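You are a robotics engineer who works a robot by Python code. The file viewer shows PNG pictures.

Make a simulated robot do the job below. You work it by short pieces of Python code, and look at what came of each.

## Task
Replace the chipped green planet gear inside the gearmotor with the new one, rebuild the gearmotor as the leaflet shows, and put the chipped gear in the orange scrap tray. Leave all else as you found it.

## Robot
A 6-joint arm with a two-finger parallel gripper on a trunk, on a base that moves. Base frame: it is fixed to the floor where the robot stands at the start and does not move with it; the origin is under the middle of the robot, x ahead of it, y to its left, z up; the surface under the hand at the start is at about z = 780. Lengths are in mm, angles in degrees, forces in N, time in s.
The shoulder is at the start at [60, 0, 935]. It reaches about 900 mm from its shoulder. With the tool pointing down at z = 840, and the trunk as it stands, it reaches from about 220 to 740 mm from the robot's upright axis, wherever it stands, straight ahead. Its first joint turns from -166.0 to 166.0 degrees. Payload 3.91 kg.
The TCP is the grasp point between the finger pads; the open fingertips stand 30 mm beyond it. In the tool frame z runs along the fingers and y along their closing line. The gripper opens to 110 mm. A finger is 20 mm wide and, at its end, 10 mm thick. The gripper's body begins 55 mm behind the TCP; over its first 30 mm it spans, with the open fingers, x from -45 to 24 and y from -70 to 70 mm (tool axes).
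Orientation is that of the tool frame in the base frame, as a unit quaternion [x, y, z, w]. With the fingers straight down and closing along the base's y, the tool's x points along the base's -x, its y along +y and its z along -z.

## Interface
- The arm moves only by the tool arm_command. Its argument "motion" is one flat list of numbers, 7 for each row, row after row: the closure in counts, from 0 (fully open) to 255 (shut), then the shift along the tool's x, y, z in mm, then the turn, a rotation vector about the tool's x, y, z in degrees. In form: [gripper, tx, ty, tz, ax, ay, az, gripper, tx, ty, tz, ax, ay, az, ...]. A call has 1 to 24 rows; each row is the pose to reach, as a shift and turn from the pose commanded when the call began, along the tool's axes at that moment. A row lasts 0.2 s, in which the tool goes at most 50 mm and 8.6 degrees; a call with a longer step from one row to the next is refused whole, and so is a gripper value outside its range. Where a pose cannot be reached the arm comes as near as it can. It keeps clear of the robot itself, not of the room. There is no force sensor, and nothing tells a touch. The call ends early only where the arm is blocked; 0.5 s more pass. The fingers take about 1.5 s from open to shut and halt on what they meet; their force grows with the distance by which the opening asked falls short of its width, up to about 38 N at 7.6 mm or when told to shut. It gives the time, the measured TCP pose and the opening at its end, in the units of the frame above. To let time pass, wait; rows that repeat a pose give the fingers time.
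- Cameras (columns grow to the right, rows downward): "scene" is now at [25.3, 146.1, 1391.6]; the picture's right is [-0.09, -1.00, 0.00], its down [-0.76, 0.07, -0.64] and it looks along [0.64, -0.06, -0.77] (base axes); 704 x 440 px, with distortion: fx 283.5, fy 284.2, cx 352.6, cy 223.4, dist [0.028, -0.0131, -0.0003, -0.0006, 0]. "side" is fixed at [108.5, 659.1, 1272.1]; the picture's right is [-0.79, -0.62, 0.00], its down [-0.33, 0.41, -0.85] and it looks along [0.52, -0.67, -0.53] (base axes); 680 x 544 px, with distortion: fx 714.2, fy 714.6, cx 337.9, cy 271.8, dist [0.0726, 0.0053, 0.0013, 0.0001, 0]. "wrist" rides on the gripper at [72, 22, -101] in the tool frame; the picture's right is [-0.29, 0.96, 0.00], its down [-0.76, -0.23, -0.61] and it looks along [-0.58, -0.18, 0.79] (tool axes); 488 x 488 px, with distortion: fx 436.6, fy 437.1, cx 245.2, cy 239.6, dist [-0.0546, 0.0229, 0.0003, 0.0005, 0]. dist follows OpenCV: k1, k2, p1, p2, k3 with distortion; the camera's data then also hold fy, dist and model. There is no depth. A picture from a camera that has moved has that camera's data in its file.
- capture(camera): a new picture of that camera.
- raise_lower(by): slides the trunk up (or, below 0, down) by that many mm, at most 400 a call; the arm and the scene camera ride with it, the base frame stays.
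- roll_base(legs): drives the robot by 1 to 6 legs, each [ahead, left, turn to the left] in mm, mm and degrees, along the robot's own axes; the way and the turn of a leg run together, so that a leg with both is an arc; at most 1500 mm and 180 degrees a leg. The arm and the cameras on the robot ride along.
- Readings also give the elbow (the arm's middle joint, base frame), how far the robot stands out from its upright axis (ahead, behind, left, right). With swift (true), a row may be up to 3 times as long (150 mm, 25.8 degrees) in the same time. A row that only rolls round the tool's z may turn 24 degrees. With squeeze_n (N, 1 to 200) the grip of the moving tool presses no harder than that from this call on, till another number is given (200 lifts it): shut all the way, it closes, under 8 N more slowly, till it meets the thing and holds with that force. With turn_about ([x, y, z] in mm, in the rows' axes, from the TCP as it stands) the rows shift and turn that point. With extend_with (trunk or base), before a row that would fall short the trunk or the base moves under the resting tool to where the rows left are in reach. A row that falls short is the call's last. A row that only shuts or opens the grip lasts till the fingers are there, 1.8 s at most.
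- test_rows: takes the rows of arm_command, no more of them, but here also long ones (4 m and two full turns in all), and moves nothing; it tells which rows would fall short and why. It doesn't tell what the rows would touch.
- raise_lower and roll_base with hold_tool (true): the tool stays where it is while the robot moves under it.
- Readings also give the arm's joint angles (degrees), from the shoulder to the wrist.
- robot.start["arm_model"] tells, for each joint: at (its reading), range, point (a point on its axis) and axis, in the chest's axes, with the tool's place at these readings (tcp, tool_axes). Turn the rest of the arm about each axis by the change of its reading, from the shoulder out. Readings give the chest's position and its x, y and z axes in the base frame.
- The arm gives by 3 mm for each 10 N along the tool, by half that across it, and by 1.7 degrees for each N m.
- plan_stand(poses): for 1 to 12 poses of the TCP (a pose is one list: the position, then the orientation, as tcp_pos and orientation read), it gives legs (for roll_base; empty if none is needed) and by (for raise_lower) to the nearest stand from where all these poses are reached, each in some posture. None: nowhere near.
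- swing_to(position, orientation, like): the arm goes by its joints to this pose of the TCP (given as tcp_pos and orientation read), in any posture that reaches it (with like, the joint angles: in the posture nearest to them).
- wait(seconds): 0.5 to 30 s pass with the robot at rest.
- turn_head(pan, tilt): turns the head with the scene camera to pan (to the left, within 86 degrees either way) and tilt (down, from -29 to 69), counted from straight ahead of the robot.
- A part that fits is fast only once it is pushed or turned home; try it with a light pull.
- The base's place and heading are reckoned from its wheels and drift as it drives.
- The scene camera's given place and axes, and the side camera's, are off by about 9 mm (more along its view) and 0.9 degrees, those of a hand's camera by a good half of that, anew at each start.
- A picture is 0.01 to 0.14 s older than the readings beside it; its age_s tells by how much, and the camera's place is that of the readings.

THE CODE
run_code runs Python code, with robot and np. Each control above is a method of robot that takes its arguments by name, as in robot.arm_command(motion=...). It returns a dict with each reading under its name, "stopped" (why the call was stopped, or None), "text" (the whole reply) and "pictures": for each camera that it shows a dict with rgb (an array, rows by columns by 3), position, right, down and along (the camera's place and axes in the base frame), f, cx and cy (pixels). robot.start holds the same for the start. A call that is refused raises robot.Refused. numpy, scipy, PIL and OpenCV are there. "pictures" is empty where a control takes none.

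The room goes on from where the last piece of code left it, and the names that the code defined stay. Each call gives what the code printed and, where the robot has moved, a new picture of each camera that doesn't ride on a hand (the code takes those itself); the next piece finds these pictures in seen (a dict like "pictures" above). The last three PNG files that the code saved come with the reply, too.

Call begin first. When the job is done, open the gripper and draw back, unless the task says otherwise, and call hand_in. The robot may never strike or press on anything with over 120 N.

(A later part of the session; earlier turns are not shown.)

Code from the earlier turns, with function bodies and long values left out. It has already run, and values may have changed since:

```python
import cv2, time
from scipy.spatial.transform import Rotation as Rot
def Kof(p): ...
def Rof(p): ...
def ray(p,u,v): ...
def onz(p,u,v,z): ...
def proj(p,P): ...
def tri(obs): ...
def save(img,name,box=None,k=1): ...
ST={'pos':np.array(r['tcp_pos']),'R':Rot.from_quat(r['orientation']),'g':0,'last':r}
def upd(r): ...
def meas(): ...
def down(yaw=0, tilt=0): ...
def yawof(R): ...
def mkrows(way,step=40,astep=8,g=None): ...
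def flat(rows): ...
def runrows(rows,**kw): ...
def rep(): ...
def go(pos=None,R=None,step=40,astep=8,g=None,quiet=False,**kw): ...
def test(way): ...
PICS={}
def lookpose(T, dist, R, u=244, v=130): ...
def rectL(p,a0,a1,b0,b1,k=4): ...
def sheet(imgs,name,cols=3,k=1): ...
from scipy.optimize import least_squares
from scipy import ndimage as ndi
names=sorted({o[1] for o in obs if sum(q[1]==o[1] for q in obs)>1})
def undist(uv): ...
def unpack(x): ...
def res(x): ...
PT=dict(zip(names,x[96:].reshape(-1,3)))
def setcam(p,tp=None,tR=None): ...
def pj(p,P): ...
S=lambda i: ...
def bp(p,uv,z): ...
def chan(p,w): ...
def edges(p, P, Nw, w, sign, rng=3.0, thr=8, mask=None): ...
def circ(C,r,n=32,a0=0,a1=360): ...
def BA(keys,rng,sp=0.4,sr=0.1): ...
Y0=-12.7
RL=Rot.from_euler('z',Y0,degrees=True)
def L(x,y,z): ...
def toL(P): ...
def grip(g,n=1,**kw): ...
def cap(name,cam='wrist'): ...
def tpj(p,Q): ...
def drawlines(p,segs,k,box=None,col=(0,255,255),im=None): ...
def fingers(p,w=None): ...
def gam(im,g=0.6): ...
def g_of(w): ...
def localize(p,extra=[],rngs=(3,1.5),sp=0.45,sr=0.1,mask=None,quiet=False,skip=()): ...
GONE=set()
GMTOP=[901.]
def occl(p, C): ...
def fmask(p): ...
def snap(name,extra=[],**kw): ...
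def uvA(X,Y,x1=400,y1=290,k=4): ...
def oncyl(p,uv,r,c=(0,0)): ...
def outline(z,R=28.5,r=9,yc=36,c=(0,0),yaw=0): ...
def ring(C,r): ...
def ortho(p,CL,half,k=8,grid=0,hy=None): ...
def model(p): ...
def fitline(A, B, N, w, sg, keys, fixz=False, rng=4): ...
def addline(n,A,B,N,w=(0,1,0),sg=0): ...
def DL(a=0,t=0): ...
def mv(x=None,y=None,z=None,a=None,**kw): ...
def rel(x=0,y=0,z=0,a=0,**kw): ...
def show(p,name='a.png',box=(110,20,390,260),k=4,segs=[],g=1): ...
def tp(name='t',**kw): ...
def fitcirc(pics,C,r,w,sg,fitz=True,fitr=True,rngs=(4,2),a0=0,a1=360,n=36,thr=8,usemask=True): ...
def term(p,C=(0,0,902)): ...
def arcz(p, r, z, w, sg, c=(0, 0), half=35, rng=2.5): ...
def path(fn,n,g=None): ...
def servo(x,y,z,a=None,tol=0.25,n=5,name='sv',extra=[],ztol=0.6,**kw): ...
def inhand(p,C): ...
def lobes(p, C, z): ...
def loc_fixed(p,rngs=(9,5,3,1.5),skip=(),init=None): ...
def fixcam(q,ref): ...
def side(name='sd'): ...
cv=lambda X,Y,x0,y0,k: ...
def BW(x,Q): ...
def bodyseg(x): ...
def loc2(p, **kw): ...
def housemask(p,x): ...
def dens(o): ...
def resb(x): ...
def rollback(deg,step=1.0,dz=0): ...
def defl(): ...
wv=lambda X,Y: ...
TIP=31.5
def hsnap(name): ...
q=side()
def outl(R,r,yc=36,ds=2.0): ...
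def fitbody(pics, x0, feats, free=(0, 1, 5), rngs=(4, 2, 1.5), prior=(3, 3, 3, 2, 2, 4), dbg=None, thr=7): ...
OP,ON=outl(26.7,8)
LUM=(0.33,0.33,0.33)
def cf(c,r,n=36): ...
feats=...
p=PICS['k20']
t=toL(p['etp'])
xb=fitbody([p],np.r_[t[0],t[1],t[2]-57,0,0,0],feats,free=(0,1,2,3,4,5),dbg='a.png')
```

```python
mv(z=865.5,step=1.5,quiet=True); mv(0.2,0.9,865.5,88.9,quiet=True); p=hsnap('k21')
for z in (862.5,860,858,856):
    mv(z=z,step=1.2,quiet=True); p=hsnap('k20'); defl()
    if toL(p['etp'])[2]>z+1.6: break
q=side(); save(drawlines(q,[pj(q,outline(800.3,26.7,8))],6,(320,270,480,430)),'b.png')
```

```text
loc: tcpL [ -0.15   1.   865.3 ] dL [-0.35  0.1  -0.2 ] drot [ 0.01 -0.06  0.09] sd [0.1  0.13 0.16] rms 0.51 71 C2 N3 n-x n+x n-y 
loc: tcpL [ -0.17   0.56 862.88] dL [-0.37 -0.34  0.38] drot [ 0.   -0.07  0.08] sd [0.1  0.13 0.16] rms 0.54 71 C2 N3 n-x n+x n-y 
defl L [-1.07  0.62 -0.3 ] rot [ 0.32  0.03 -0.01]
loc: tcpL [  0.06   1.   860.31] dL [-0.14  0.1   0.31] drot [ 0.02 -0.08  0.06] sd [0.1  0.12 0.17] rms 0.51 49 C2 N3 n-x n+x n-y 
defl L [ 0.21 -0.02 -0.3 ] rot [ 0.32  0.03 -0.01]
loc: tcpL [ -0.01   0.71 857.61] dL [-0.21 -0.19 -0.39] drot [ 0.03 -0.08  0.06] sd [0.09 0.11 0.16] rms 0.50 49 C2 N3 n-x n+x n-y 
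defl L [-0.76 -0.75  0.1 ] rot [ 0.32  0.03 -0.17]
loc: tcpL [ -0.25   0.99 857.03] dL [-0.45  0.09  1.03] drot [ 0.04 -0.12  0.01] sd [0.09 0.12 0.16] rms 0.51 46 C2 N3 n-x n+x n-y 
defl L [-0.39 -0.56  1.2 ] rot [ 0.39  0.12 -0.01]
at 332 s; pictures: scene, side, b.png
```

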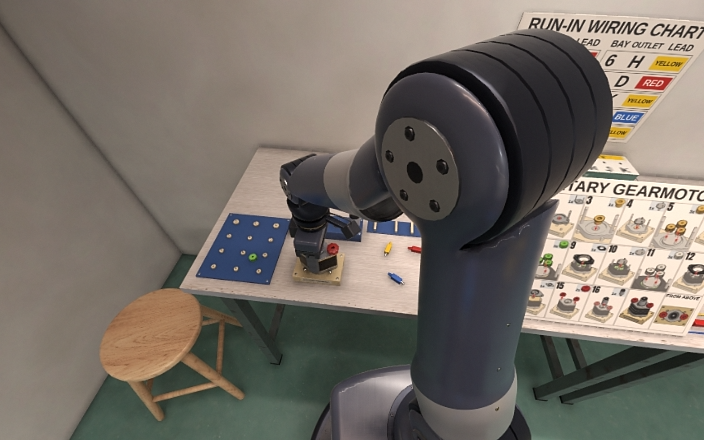

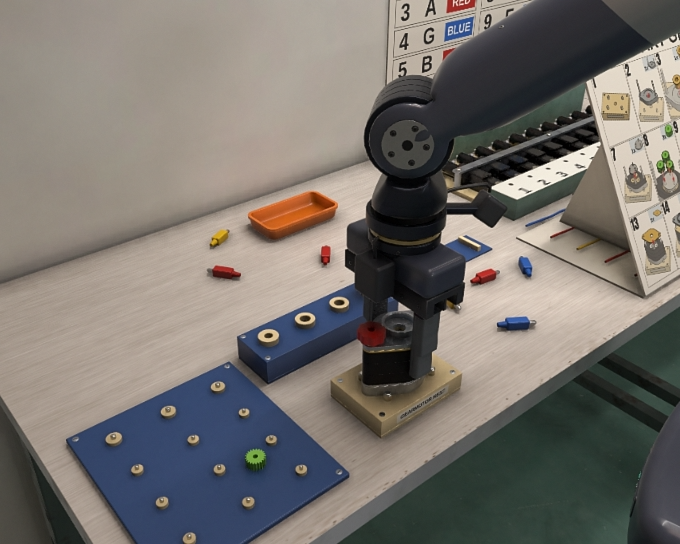

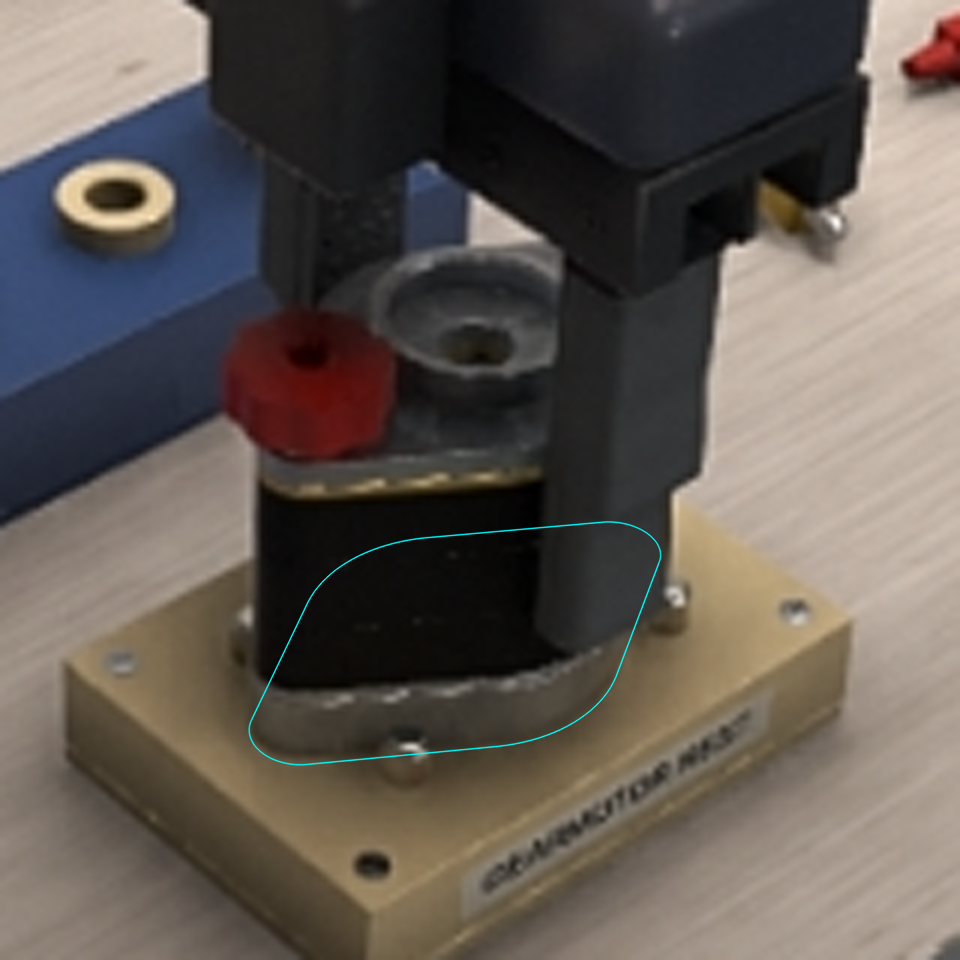

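```python
mv(0,0.9,851,step=1.2,quiet=True); defl(); upd(robot.wait(seconds=0.5)); p=cap('k22'); setcam(p,p['cpos']+[0,0,5.8]); p['cpos']=p['etp'].copy(); localize(p,mask=housemask(p,np.r_[0,0,800.3,0,0,0]),rngs=(4,2.5,1.5),sp=0.8)
mv(z=856.8,step=2,quiet=True); grip(g_of(66)); mv(z=935,step=12,quiet=True); GMTOP[0]=877
mv(0,-10,935,90,quiet=True); p2=snap('n21')
mv(-15,0,935,0,quiet=True); p1=snap('n20')
mv(0,10,935,-90,quiet=True); p3=snap('n22')
feats=[(OP+[0,0,60.2],ON,'all',LUM,0),(*cf((0,0,66.8),17.1),'near',LUM,0),(*cf((0,0,60.2),6.2),'near',LUM,0),(OP+[0,0,53.6],ON,'near',(1,0,-1),0)]
xb0=fitbody([PICS[k] for k in ('n0','n1','n2')],np.r_[0,0,800.3,0,0,0],feats,free=(0,1,2,3,4,5),rngs=(3,1.5))
xb=fitbody([p1,p2,p3],np.r_[0,0,800.3,0,0,0],feats,free=(0,1,2,3,4,5),dbg='a.png',rngs=(3,1.5))
for y in (36,-36): 
    c=fitcirc([p1,p2,p3],(0,y,876),3.9,(1,0,0),-1,rngs=(3,1.5)); print(c,[lobes(p,c[0][:2],c[0][2]) for p in (p1,p2,p3)])
```

```text
defl L [ 0.15 -0.69  6.  ] rot [ 0.54  0.3  -0.01]
loc: tcpL [ -0.11   0.97 856.59] dL [-0.11  0.07 -0.21] drot [ 0.04 -0.07 -0.  ] sd [0.09 0.11 0.16] rms 0.52 47 C2 N3 n-x n+x n-y 
loc: tcpL [  0.59  -9.73 935.  ] dL [0.59 0.27 0.  ] drot [-0.11  0.14  0.04] sd [0.13 0.1  0.1 ] rms 0.43 233 B4 C2 C3 N3 P02 P12 P22 P32 n-x n+x n-y 
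loc: tcpL [-15.49  -0.22 935.28] dL [-0.49 -0.22  0.28] drot [-0.07 -0.08 -0.13] sd [0.14 0.14 0.17] rms 0.35 174 C2 C3 K4 N2 N4 n-x n+y n-y r 
loc: tcpL [ -0.43  10.1  935.14] dL [-0.43  0.1   0.14] drot [0.02 0.05 0.04] sd [0.22 0.22 0.29] rms 0.23 43 N2 n-x n+x n+y 
fit [ -0.19   0.12 800.51  -0.07   0.15  -0.64] n 340 rms 0.77 sd [0.18 0.18 0.06 0.16 0.16 0.09]
fit [  0.57   1.   800.48   0.76  -0.24   0.4 ] n 327 rms 0.81 sd [0.19 0.18 0.06 0.16 0.18 0.11]
(array([  0.57,  35.49, 876.65,   3.79]), 71, np.float64(0.95)) [(np.float64(-0.06097954185700871), np.float64(0.487324945247881)), (np.float64(-9.323392928002022), np.float64(0.5452676965207418)), (np.float64(-7.957912371121907), np.float64(0.4329479147333262))]
(array([ -0.03, -36.16, 875.93,   3.96]), 93, np.float64(0.92)) [(np.float64(1.1814063464576563), np.float64(0.4170283618952518)), (np.float64(0.5263581685382661), np.float64(0.5923433591806729)), (np.float64(0.06574113988139274), np.float64(0.5130841654676199))]
at 345 s; pictures: scene, side
```

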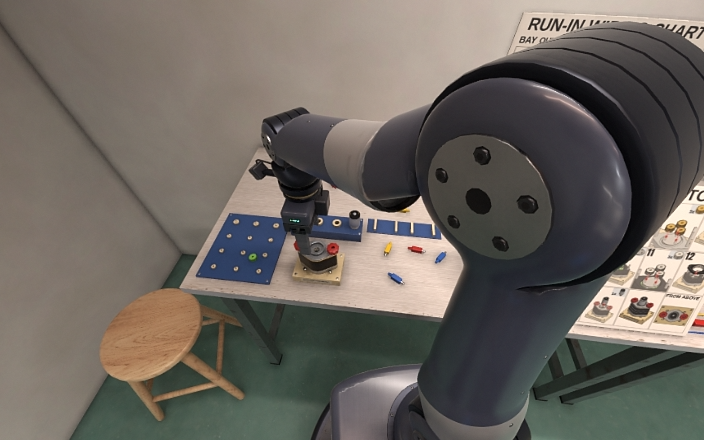

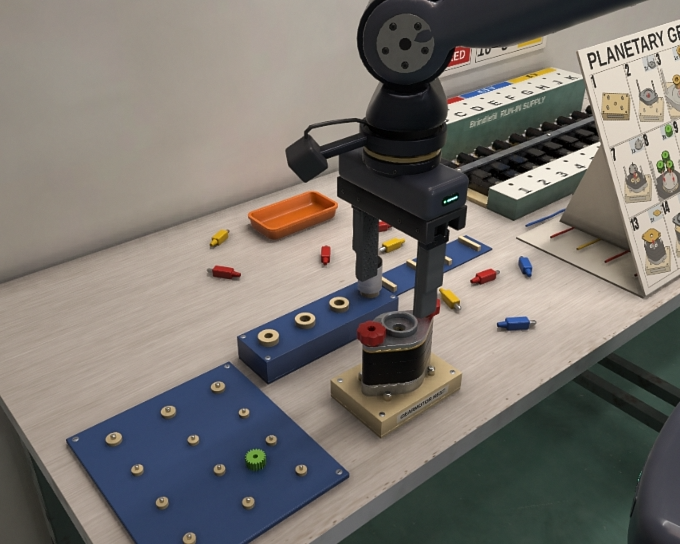

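```python
def dfl():
    return RL.inv().apply(meas()[0]-ST['pos'])-[0.2,0.45,0.3]
def guard(lim=3.0):
    e=dfl()
    if np.abs(e).max()>lim: raise RuntimeError('deflected %s'%e)
def cura(): return (yawof(ST['R'])-Y0+140)%360-140
def spin(a1,astep=20,dz=0):
    # roll about the vertical to local yaw a1 (within -135..215), by the way that the joint allows
    a0=cura(); c=toL(ST['pos']); n=max(1,int(np.ceil(abs(a1-a0)/astep))); 
    rows=[(L(c[0],c[1],c[2]+dz*i/n),DL(a0+(a1-a0)*i/n),ST['g']) for i in range(1,n+1)]
    m=max(1,min(24,int(160/astep)))
    for i in range(0,n,m): runrows(rows[i:i+m]); guard(4)
def nutpose(pics,C,z):
    c=fitcirc(pics,(C[0],C[1],z),3.85,(1,0,0),-1,rngs=(3,1.5),fitr=False)[0]; return c
NUT={'L':dict(c=np.array([0.3,35.9]),z=876.6,ang=-8.,turn=262),'R':dict(c=np.array([0,-36.1]),z=875.7,ang=0.,turn=0)}
def unstroke(k,rise=0.8,sweep=270):
    N=NUT[k]; a0=-90+((N['ang']+22.5)%45-22.5); zg=max(901.2,N['z']+TIP-7.5)
    mv(z=max(toL(ST['pos'])[2],N['z']+TIP+6),step=15,quiet=True); grip(g_of(33)); mv(*N['c'],quiet=True); spin(a0)
    mv(z=zg,step=5,quiet=True); guard(); w=grip(255,squeeze_n=38); p0=snap('u0',quiet=True)
    spin(a0+sweep,7,dz=rise); p1=snap('u1',quiet=True); e=p1['dx'][2]
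    N['turn']+=sweep
    print(k,'turn',N['turn'],'w',w,p1['w'],'tcp0',toL(p0['etp']),'tcp1',toL(p1['etp']),'dz err %.2f'%e)
    return p0,p1
def nutlook(k):
    N=NUT[k]; grip(g_of(33)); mv(z=N['z']+TIP+8,step=8,quiet=True)
    pa=snap('u2',quiet=True); spin(cura()-90); pb=snap('u3',quiet=True); spin(cura()-90); pc=snap('u4',quiet=True)
    c=nutpose([pa,pb,pc],N['c'],N['z']+0.7); an=[lobes(p,c[:2],c[2])[0] for p in (pa,pb,pc)]
    N['z']=c[2]; N['c']=c[:2]; N['ang']=np.degrees(np.angle(np.exp(8j*np.radians(an)).mean()))/8; print('   nut',c[:3],'ang %.1f'%N['ang'],np.round(an,1))
    return pa,pb,pc
p0,p1=unstroke('L'); ps=nutlook('L')
sheet([show(p,None,k=2.5) for p in (p0,p1,ps[2])],'a.png',3)
```

```text
L turn 532 w 24.4 24.4 tcp0 [  0.1   36.1  901.59] tcp1 [  0.    36.31 902.2 ] dz err 0.20
   nut [ -0.19  35.88 877.38] ang -10.3 [-11.5 -10.3  -9. ]
at 365 s; pictures: scene, side
```

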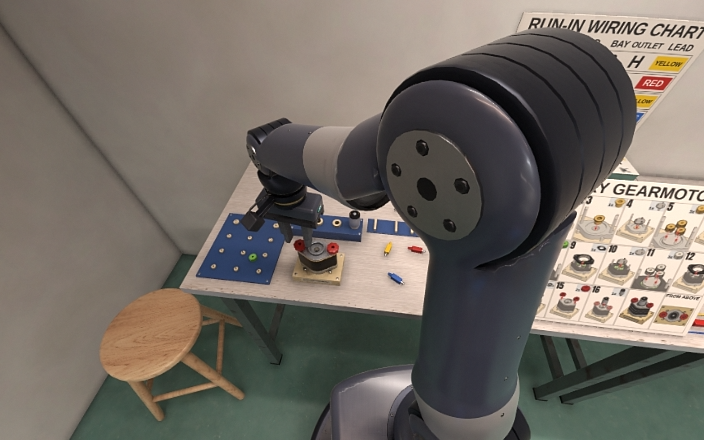

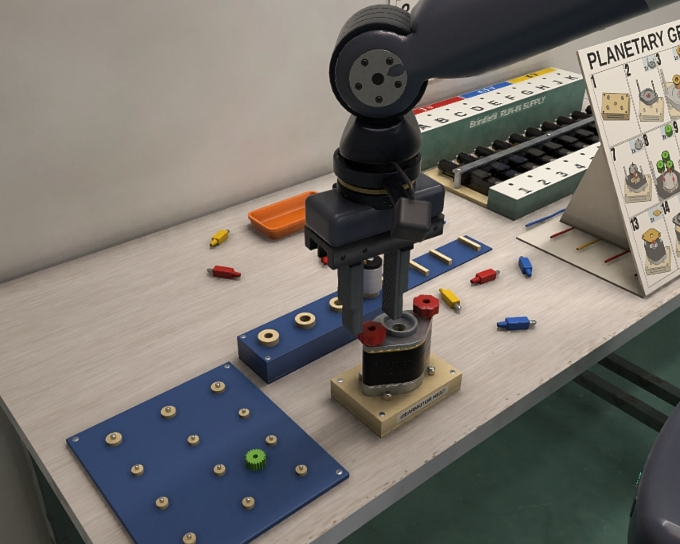

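```python
t0=time.time()
for i in range(4):
    z0=NUT['L']['z']; p0,p1=unstroke('L'); ps=nutlook('L')
    if NUT['L']['z']-z0<0.3 or NUT['L']['z']>882.5: break
print(time.time()-t0)
sheet([show(p,None,k=2.2) for p in (p0,p1,ps[2])],'a.png',3)
```

```text
L turn 802 w 24.6 24.5 tcp0 [ -0.54  36.24 901.21] tcp1 [ -0.29  36.4  901.92] dz err -0.26
   nut [ -0.51  36.01 878.08] ang -10.0 [-11.2 -10.2  -8.6]
L turn 1072 w 24.6 24.5 tcp0 [ -0.2   36.45 901.69] tcp1 [ -0.55  36.25 902.3 ] dz err -0.58
   nut [ -0.91  35.92 878.86] ang -9.8 [-10.5 -10.4  -8.5]
L turn 1342 w 24.4 24.4 tcp0 [ -0.79  36.09 903.39] tcp1 [ -0.86  36.11 903.8 ] dz err 0.14
   nut [ -1.06  35.77 879.29] ang -10.0 [-11.1  -9.9  -9.1]
L turn 1612 w 24.6 24.6 tcp0 [ -1.38  36.03 903.58] tcp1 [ -1.16  35.86 903.75] dz err -0.34
   nut [ -1.45  35.42 879.52] ang -10.6 [-11.5 -10.6  -9.5]
211.23394012451172
at 443 s; pictures: scene, side, a.png
```

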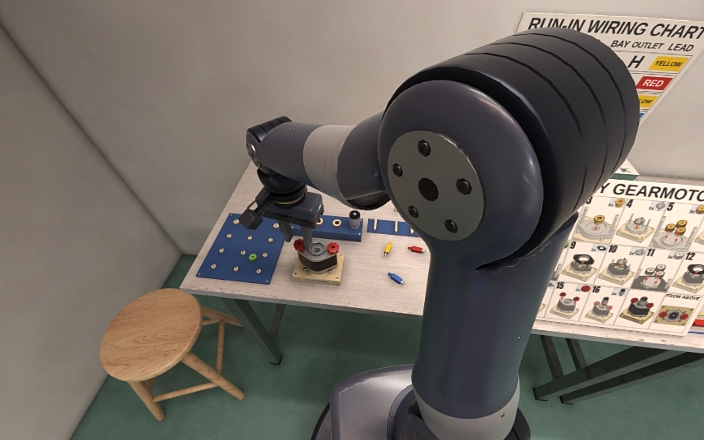

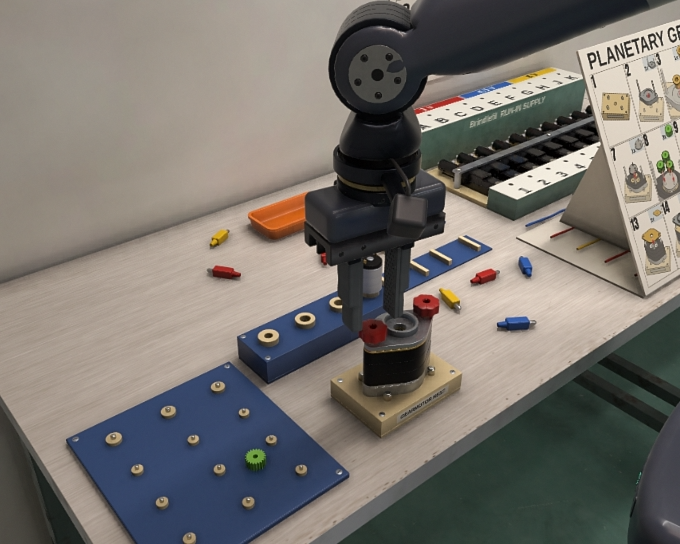

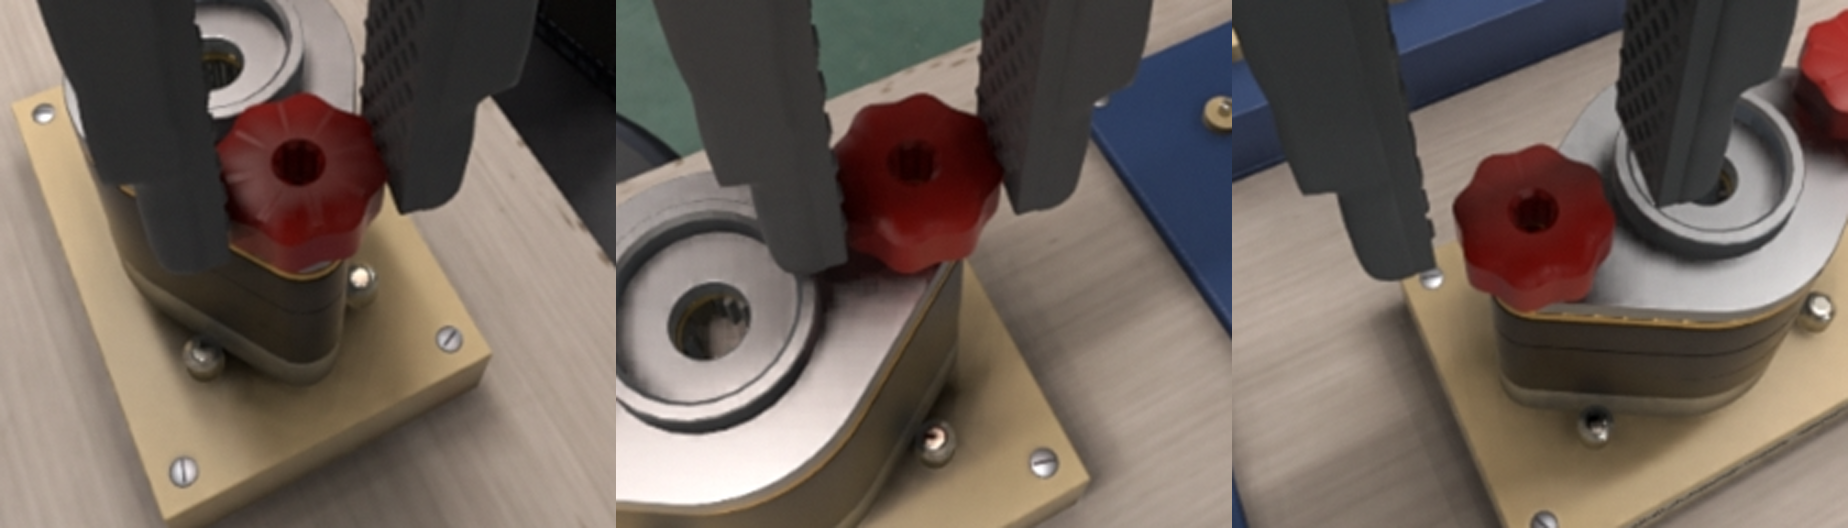

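```python
def chan(p,w):
    key=('chs',)+tuple(w)
    if key not in p: p[key]=ndi.spline_filter(ndi.gaussian_filter(p['rgb'].astype(float)@np.array(w,float),0.6),3,output=np.float32,mode='nearest')
    return p[key]
def edges(p,P,Nw,w,sign,rng=3.0,thr=8,mask=None):
    uv=pj(p,P); Tw=np.cross([0,0,1.],Nw)
    t=pj(p,P+0.05*Tw)-uv; t/=np.linalg.norm(t,axis=1)[:,None]; n=np.c_[t[:,1],-t[:,0]]
    nn=pj(p,P+0.05*Nw)-uv; sc=(n*nn).sum(1)/0.05; n*=np.sign(sc)[:,None]; sc=abs(sc)
    ss=np.arange(-rng-0.5,rng+.51,0.125); q=uv[:,None]+ss[None,:,None]*n[:,None]
    im=chan(p,w); H,W=im.shape
    v=ndi.map_coordinates(im,[q[...,1],q[...,0]],order=3,mode='nearest',prefilter=False)
    g=v[:,:-8]-v[:,8:]; q=q[:,4:-4]; g=abs(g) if sign==0 else g*sign
    j=g.argmax(1); I=np.arange(len(j)); ok=(j>0)&(j<g.shape[1]-1)&(g[I,j]>thr)&(uv[:,0]>4)&(uv[:,0]<W-5)&(uv[:,1]>4)&(uv[:,1]<H-5)
    e=q[I,j]
    if mask is not None:
        ui=np.clip(uv.round().astype(int),0,W-1); ok&=mask[ui[:,1],ui[:,0]]
    return e[ok],sc[ok],ok
for p in PICS.values():
    for k in [k for k in p if isinstance(k,tuple)]: del p[k]
N=NUT['L']; t0=time.time()
mv(-1.0,35.8,a=-10,quiet=True); mv(z=N['z']+TIP-7.5,step=5,quiet=True); print(grip(255)); t1=time.time(); p0=snap('u5'); print(t1-t0,time.time()-t1)
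rel(z=2.5,step=0.8,quiet=True); p1=snap('u6')
for p in (p0,p1): print(fitcirc([p],(0,0,860.5),6.2,(0,1,0),-1,fitz=False,fitr=False))
sheet([show(p,None,k=3) for p in (p0,p1)],'a.png',2)
```

```text
24.9
loc: tcpL [ -1.28  35.84 903.31] dL [-0.28  0.04 -0.21] drot [0.12 0.07 0.11] sd [0.11 0.15 0.1 ] rms 0.33 106 B3 K2 N2 N4 P22 n-x n+y n-y 
1.8157203197479248 2.712594747543335
loc: tcpL [ -1.25  35.88 905.84] dL [-0.25  0.08 -0.18] drot [0.11 0.1  0.12] sd [0.11 0.15 0.11] rms 0.36 107 B3 K2 N2 N4 P22 n-x n+y n-y 
(array([ -0.06,  -0.81, 860.5 ,   6.2 ]), 16, np.float64(0.26))
(array([ -0.1 ,  -0.83, 860.5 ,   6.2 ]), 16, np.float64(0.32))
at 448 s; pictures: scene, side, a.png
```

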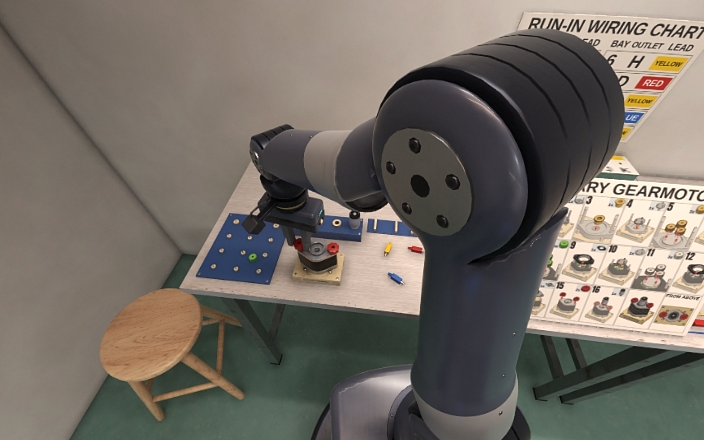

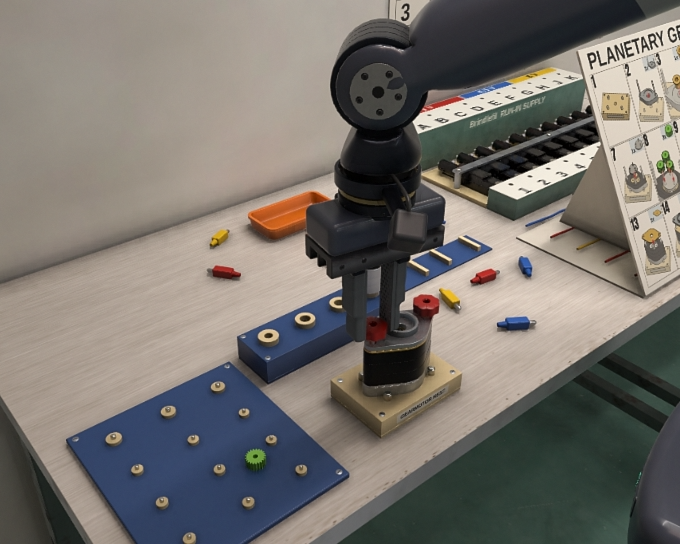

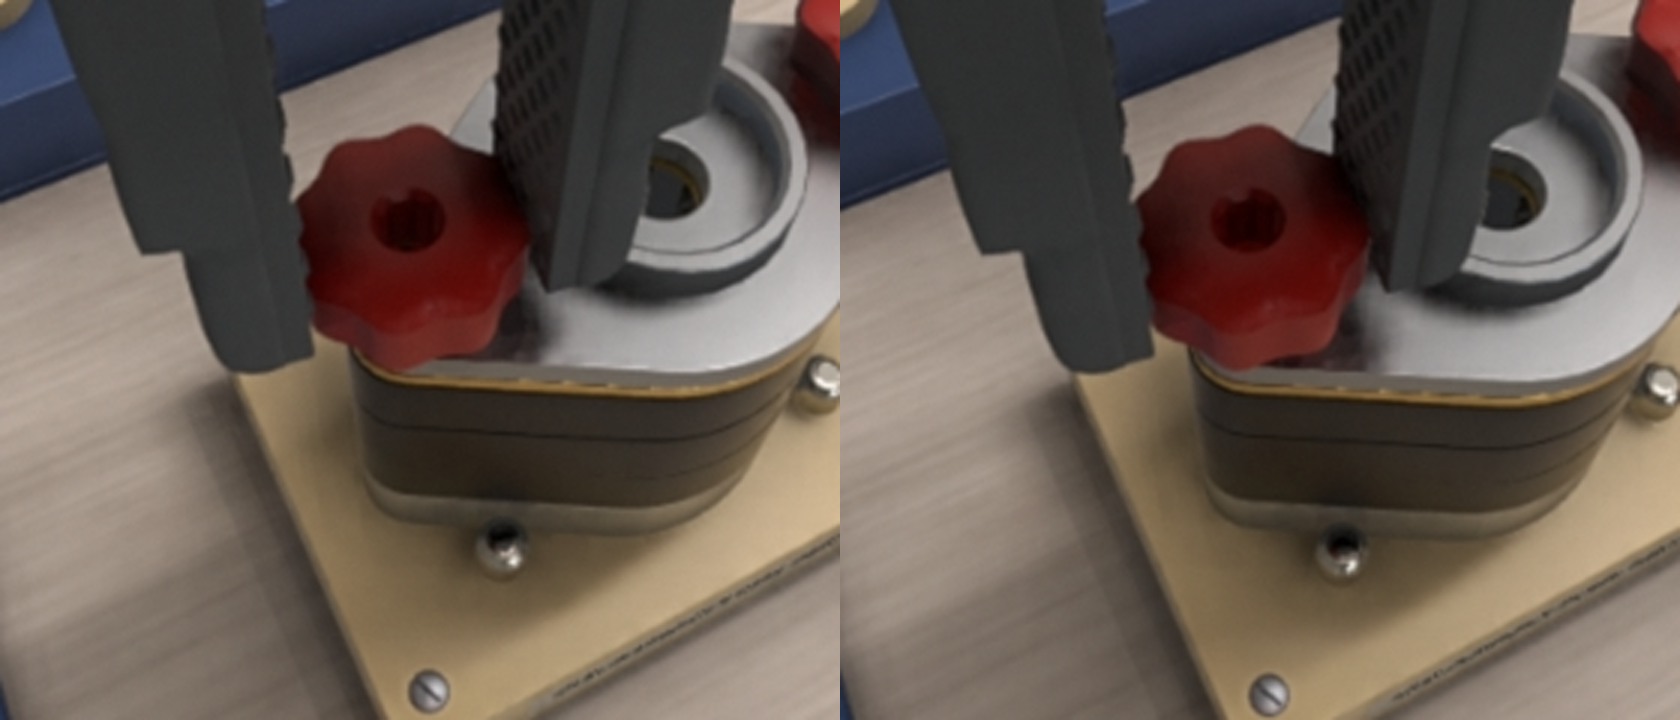

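```python
rel(z=10,step=2.5,quiet=True); guard(2); rel(z=15,step=8,quiet=True)
PL={n:toL(PT[n]) for n in names}
mv(*PL['P02'][:2],930,0,quiet=True); GONE.add('P02')
p=servo(*PL['P02'][:2],836,step=20,name='u7')
t=toL(p['etp']); c=fitcirc([p],t+[0,0,-23.8],3.85,(1,0,0),-1,fitz=False,fitr=False); print(c,inhand(p,c[0][:3]))
q=side(); save(q,'b.png',(170,300,280,410),7); show(p)
```

```text
servo 4 tcpL [112.78 139.92 836.51] cmd [113.44 139.68 836.74] drot [ 0.12 -0.06 -0.06]
(array([112.67, 139.74, 812.71,   3.85]), 18, np.float64(0.85)) [ 0.13 -0.23 23.8 ]
at 457 s; pictures: scene, side, b.png, a.png
```

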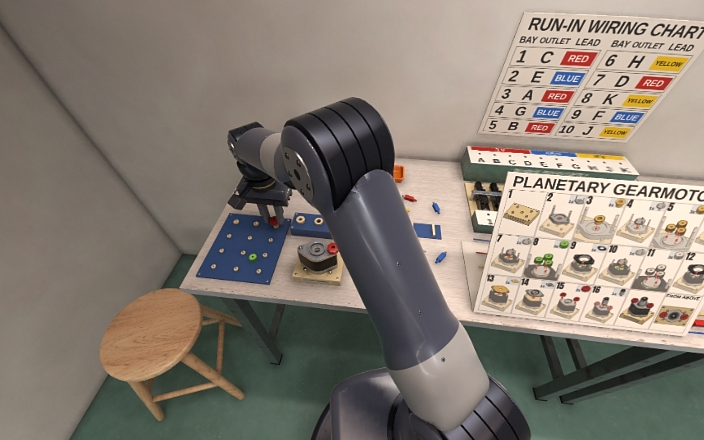

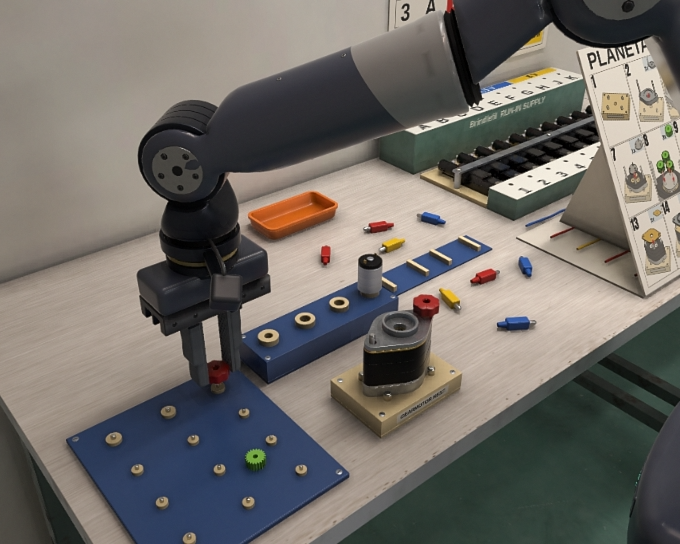

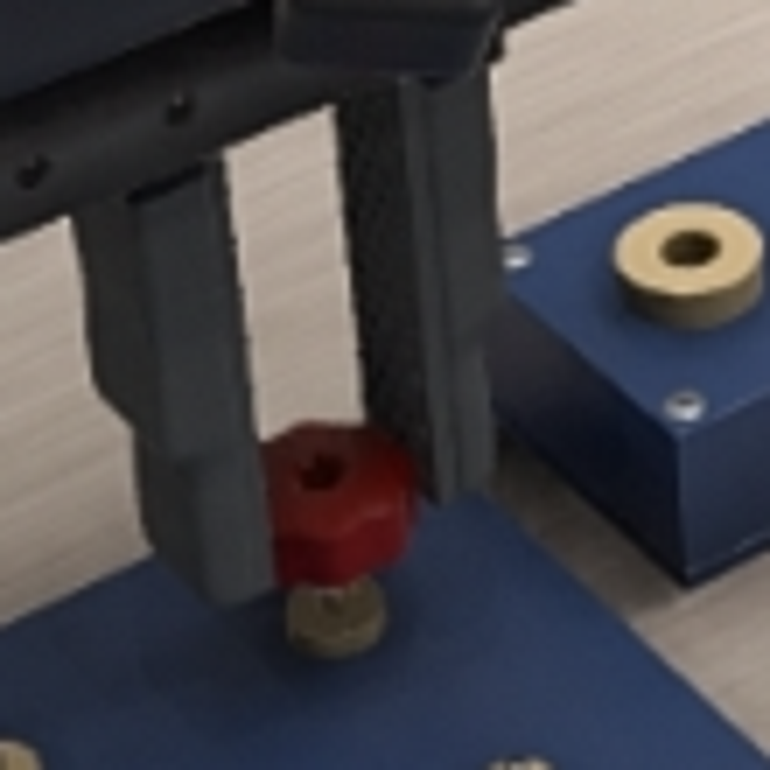

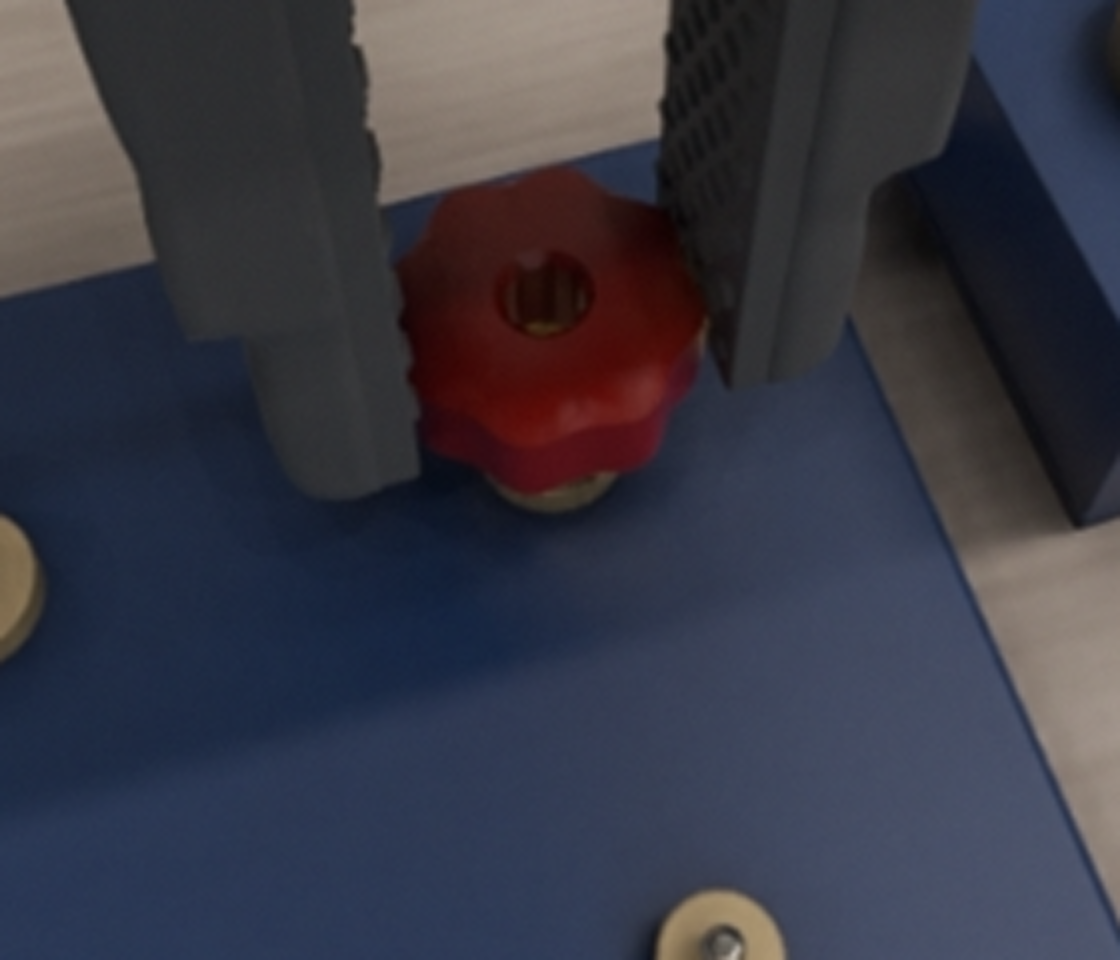

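```python
def lower(zs,lim=1.3,step=1.5,name='lw',**kw):
    for z in zs:
        mv(z=z,step=step,quiet=True); upd(robot.wait(seconds=0.5)); p=cap(name); e=dfl()
        if e[2]>1.5: setcam(p,p['cpos']+[0,0,e[2]])
        localize(p,quiet=True,sp=0.45 if e[2]<1.5 else 2,**kw); t=toL(p['etp']); print(' z %.1f'%z,'tcpL',t,'dz %.2f (meas %.1f)'%(t[2]-z,e[2]),'w',p['w'])
        if t[2]-z>lim and e[2]>lim-0.8: break
    return p
p=lower((831,829,827.3,826))
```

```text
z 831.0 tcpL [113.29 140.16 831.01] dz 0.01 (meas -0.0) w 24.9
 z 829.0 tcpL [113.27 140.18 828.9 ] dz -0.10 (meas -0.4) w 24.9
 z 827.3 tcpL [112.81 140.06 827.23] dz -0.07 (meas 0.4) w 24.9
 z 826.0 tcpL [112.92 139.37 826.69] dz 0.69 (meas -0.2) w 24.9
at 462 s; pictures: scene, side
```

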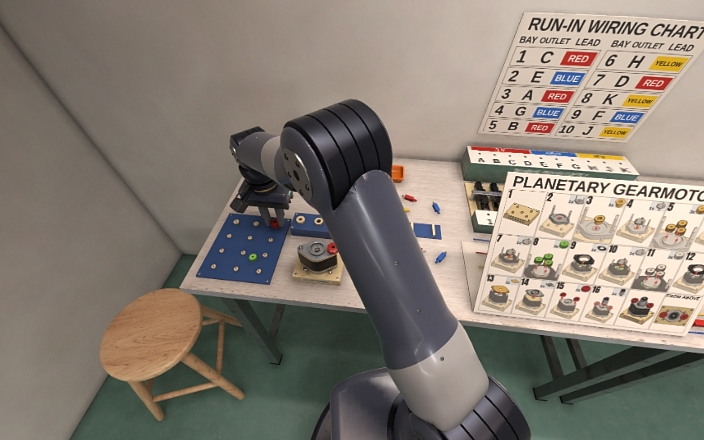

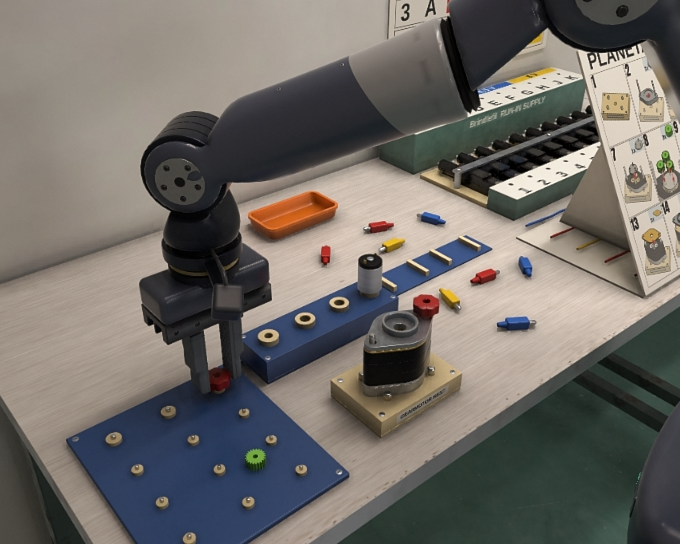

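```python
p=lower((825,)); mv(z=826.3,quiet=True); grip(g_of(34)); p=snap('u8'); mv(z=860,step=10,quiet=True); p1=snap('u9'); mv(z=925,quiet=True)
mv(0,-36,925,90,quiet=True); mv(z=916,quiet=True)
N=NUT['R']; mv(a=180,quiet=True); ps=nutlook_=None
pa=snap('u2',quiet=True); spin(90); pb=snap('u3',quiet=True); spin(0); pc=snap('u4',quiet=True); spin(-90); pd=snap('u4b',quiet=True)
c=nutpose([pa,pb,pc,pd],N['c'],N['z']); print(c,[lobes(p,c[:2],c[2]) for p in (pa,pb,pc,pd)])
sheet([show(p_,None,k=2.2) for p_ in (p,p1,pd)],'a.png',3)
```

```text
z 825.0 tcpL [112.99 139.39 826.66] dz 1.66 (meas 0.8) w 24.9
loc: tcpL [112.73 140.34 825.89] dL [-0.71  0.66 -0.41] drot [0.08 0.01 0.01] sd [0.05 0.05 0.06] rms 0.56 67 C1 P01 P12 
loc: tcpL [112.84 139.51 859.61] dL [-0.6  -0.16 -0.39] drot [ 0.03 -0.01 -0.06] sd [0.1  0.11 0.07] rms 0.53 84 C1 K2 P01 
[  0.87 -36.13 875.6    3.85] [(np.float64(1.9385998030721865), np.float64(0.560123789202723)), (np.float64(1.606445378337174), np.float64(0.6111146113234996)), (np.float64(2.525323820765255), np.float64(0.6669764328334755)), (np.float64(2.2911678713971284), np.float64(0.5555199112938733))]
at 479 s; pictures: scene, side, a.png
```

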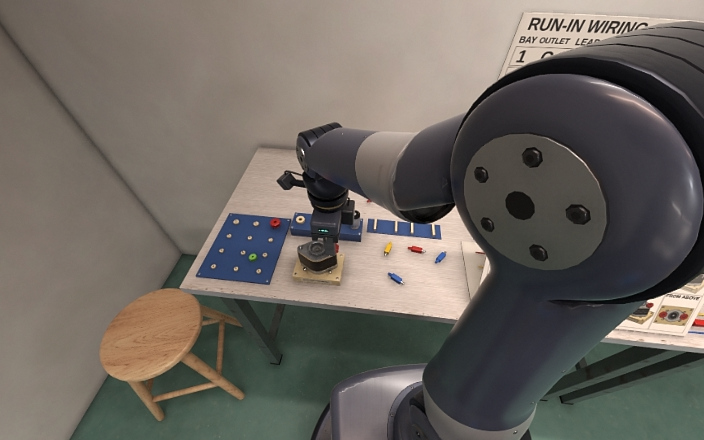

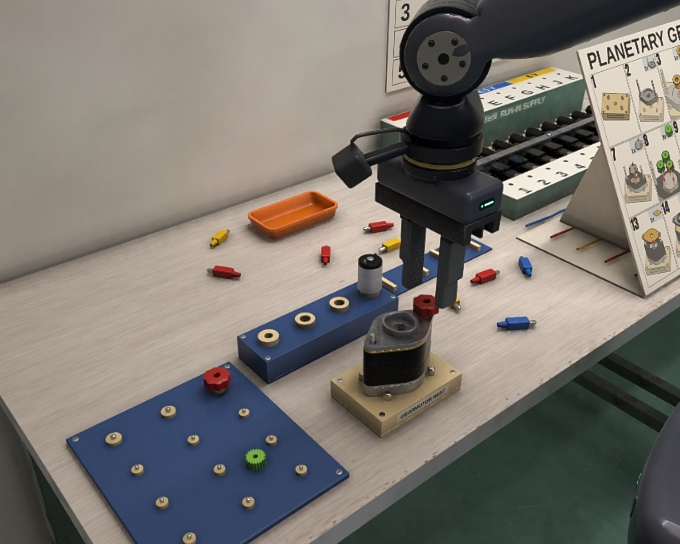

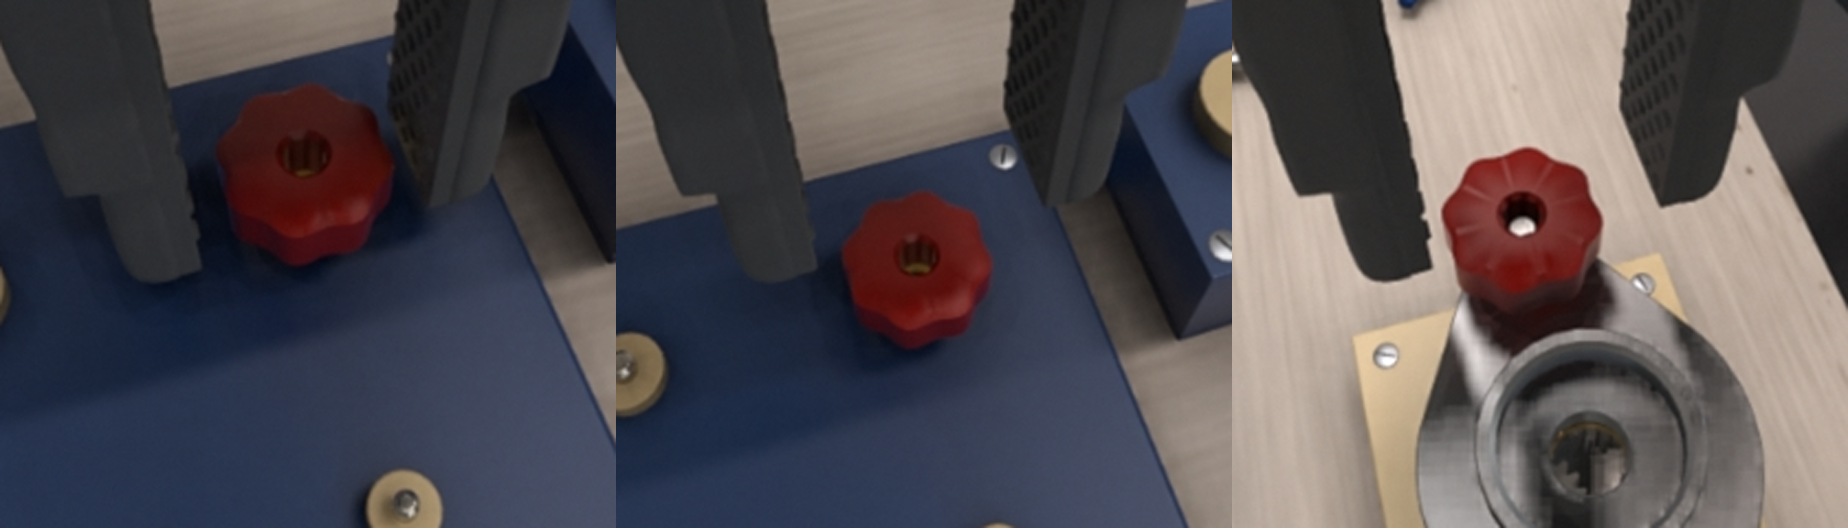

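```python
N['c']=np.array([0.8,-36.1]); N['z']=875.6; N['ang']=2.0
t0=time.time()
for i in range(5):
    z0=N['z']; p0,p1=unstroke('R'); ps=nutlook('R'); N['c']=0.5*(N['c']+np.array([0.7,-36.1]))
    if N['z']-z0<0.2: break
print(time.time()-t0)
sheet([show(p,None,k=2.2) for p in (p0,p1,ps[2])],'a.png',3)
```

```text
R turn 270 w 24.6 24.6 tcp0 [  0.55 -35.82 900.53] tcp1 [  1.   -35.9  901.47] dz err -0.53
   nut [  0.43 -36.23 876.74] ang 2.0 [2.2 0.8 2.8]
R turn 540 w 24.6 24.6 tcp0 [ -0.04 -36.04 900.93] tcp1 [  0.87 -36.1  901.68] dz err -0.32
   nut [  0.57 -36.36 877.55] ang 1.3 [1.5 0.3 2.2]
R turn 810 w 24.5 24.5 tcp0 [  0.15 -36.15 900.98] tcp1 [  0.53 -36.2  902.42] dz err 0.07
   nut [  0.42 -36.51 878.62] ang 0.5 [ 0.2 -0.3  1.6]
R turn 1080 w 24.8 24.8 tcp0 [  0.3  -36.3  902.19] tcp1 [  0.69 -36.11 903.55] dz err 0.14
   nut [  0.47 -36.4  879.16] ang 0.1 [ 0.1 -1.   1.4]
R turn 1350 w 24.6 24.6 tcp0 [  0.94 -36.3  902.87] tcp1 [  0.49 -36.31 903.64] dz err -0.33
   nut [  0.58 -36.48 880.01] ang 0.7 [ 0.8 -0.3  1.5]
213.58168148994446
at 576 s; pictures: scene, side, a.png
```

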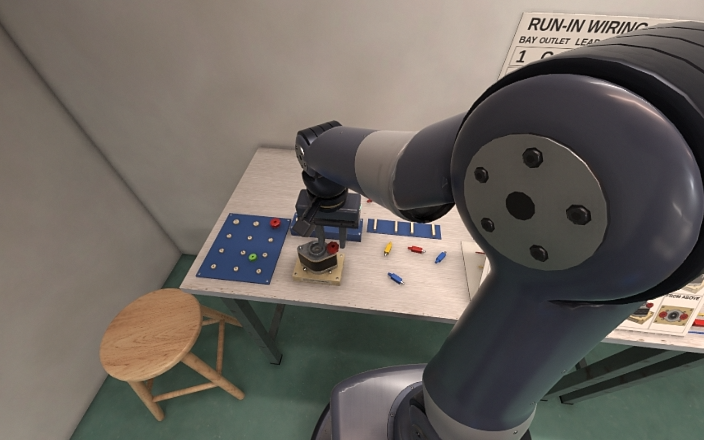

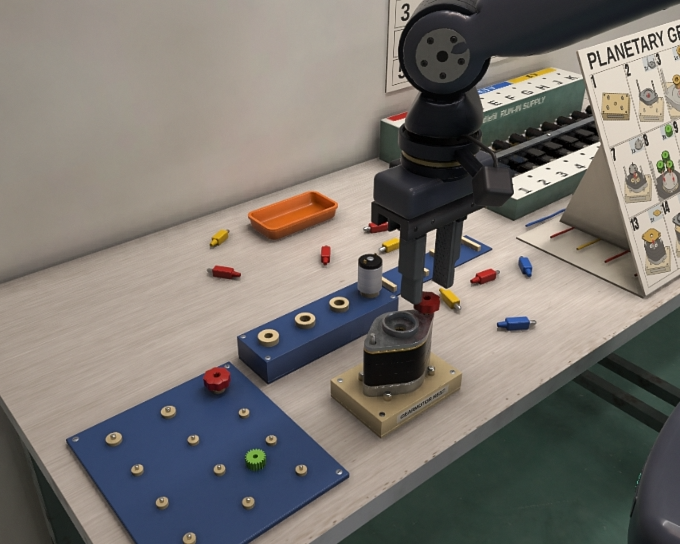

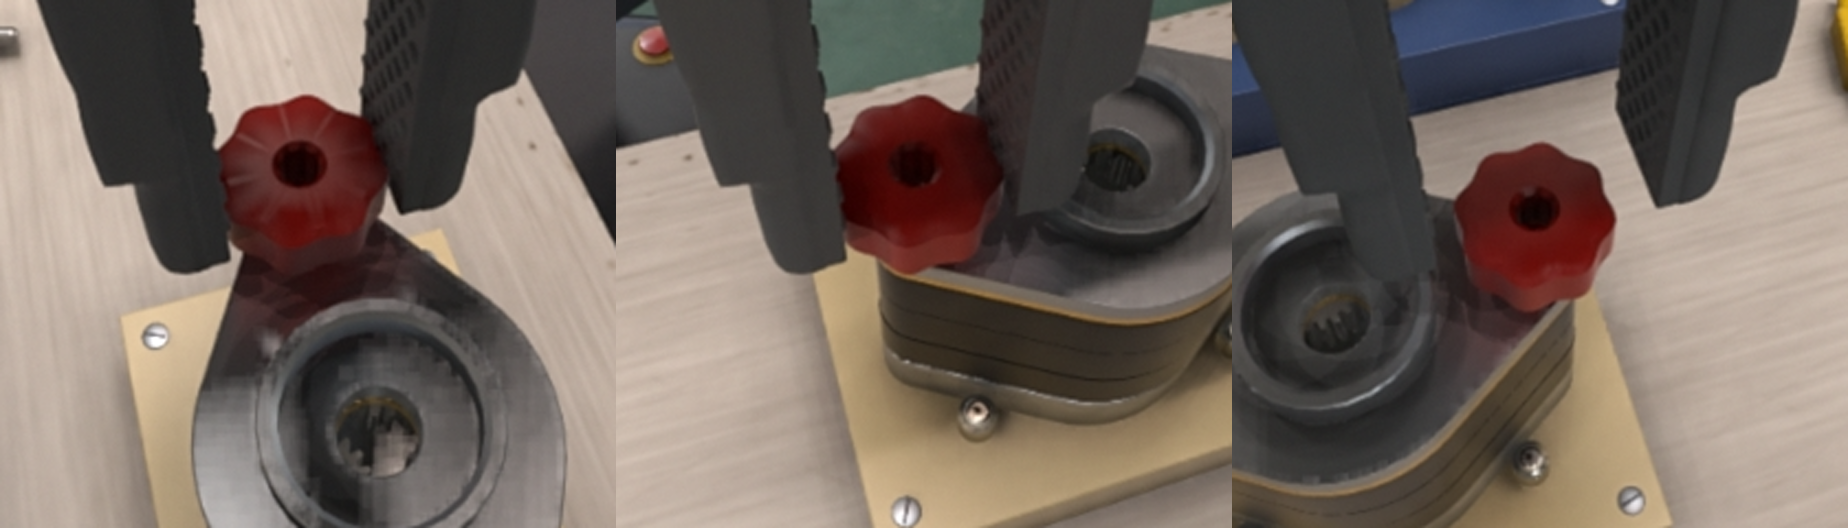

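```python
N['z']=879.6
p0,p1=unstroke('R',rise=0.6)
rel(z=2.5,step=0.8,quiet=True); p2=snap('u6')
for p in (p1,p2): print(fitcirc([p],(0,0,860.5),6.2,(0,1,0),-1,fitz=False,fitr=False))
sheet([show(p,None,k=3) for p in (p1,p2)],'a.png',2)
```

```text
R turn 1620 w 24.7 24.7 tcp0 [  0.73 -36.04 903.62] tcp1 [  0.94 -36.43 904.11] dz err -0.09
loc: tcpL [  0.8  -35.82 906.53] dL [ 0.16  0.47 -0.17] drot [ 0.04 -0.02  0.05] sd [0.18 0.17 0.23] rms 0.30 64 N1 N3 n+x n+y n-y 
(array([ -1.25,  -0.19, 860.5 ,   6.2 ]), 22, np.float64(0.51))
(array([ -1.3 ,  -0.24, 860.5 ,   6.2 ]), 22, np.float64(0.66))
at 591 s; pictures: scene, side, a.png
```

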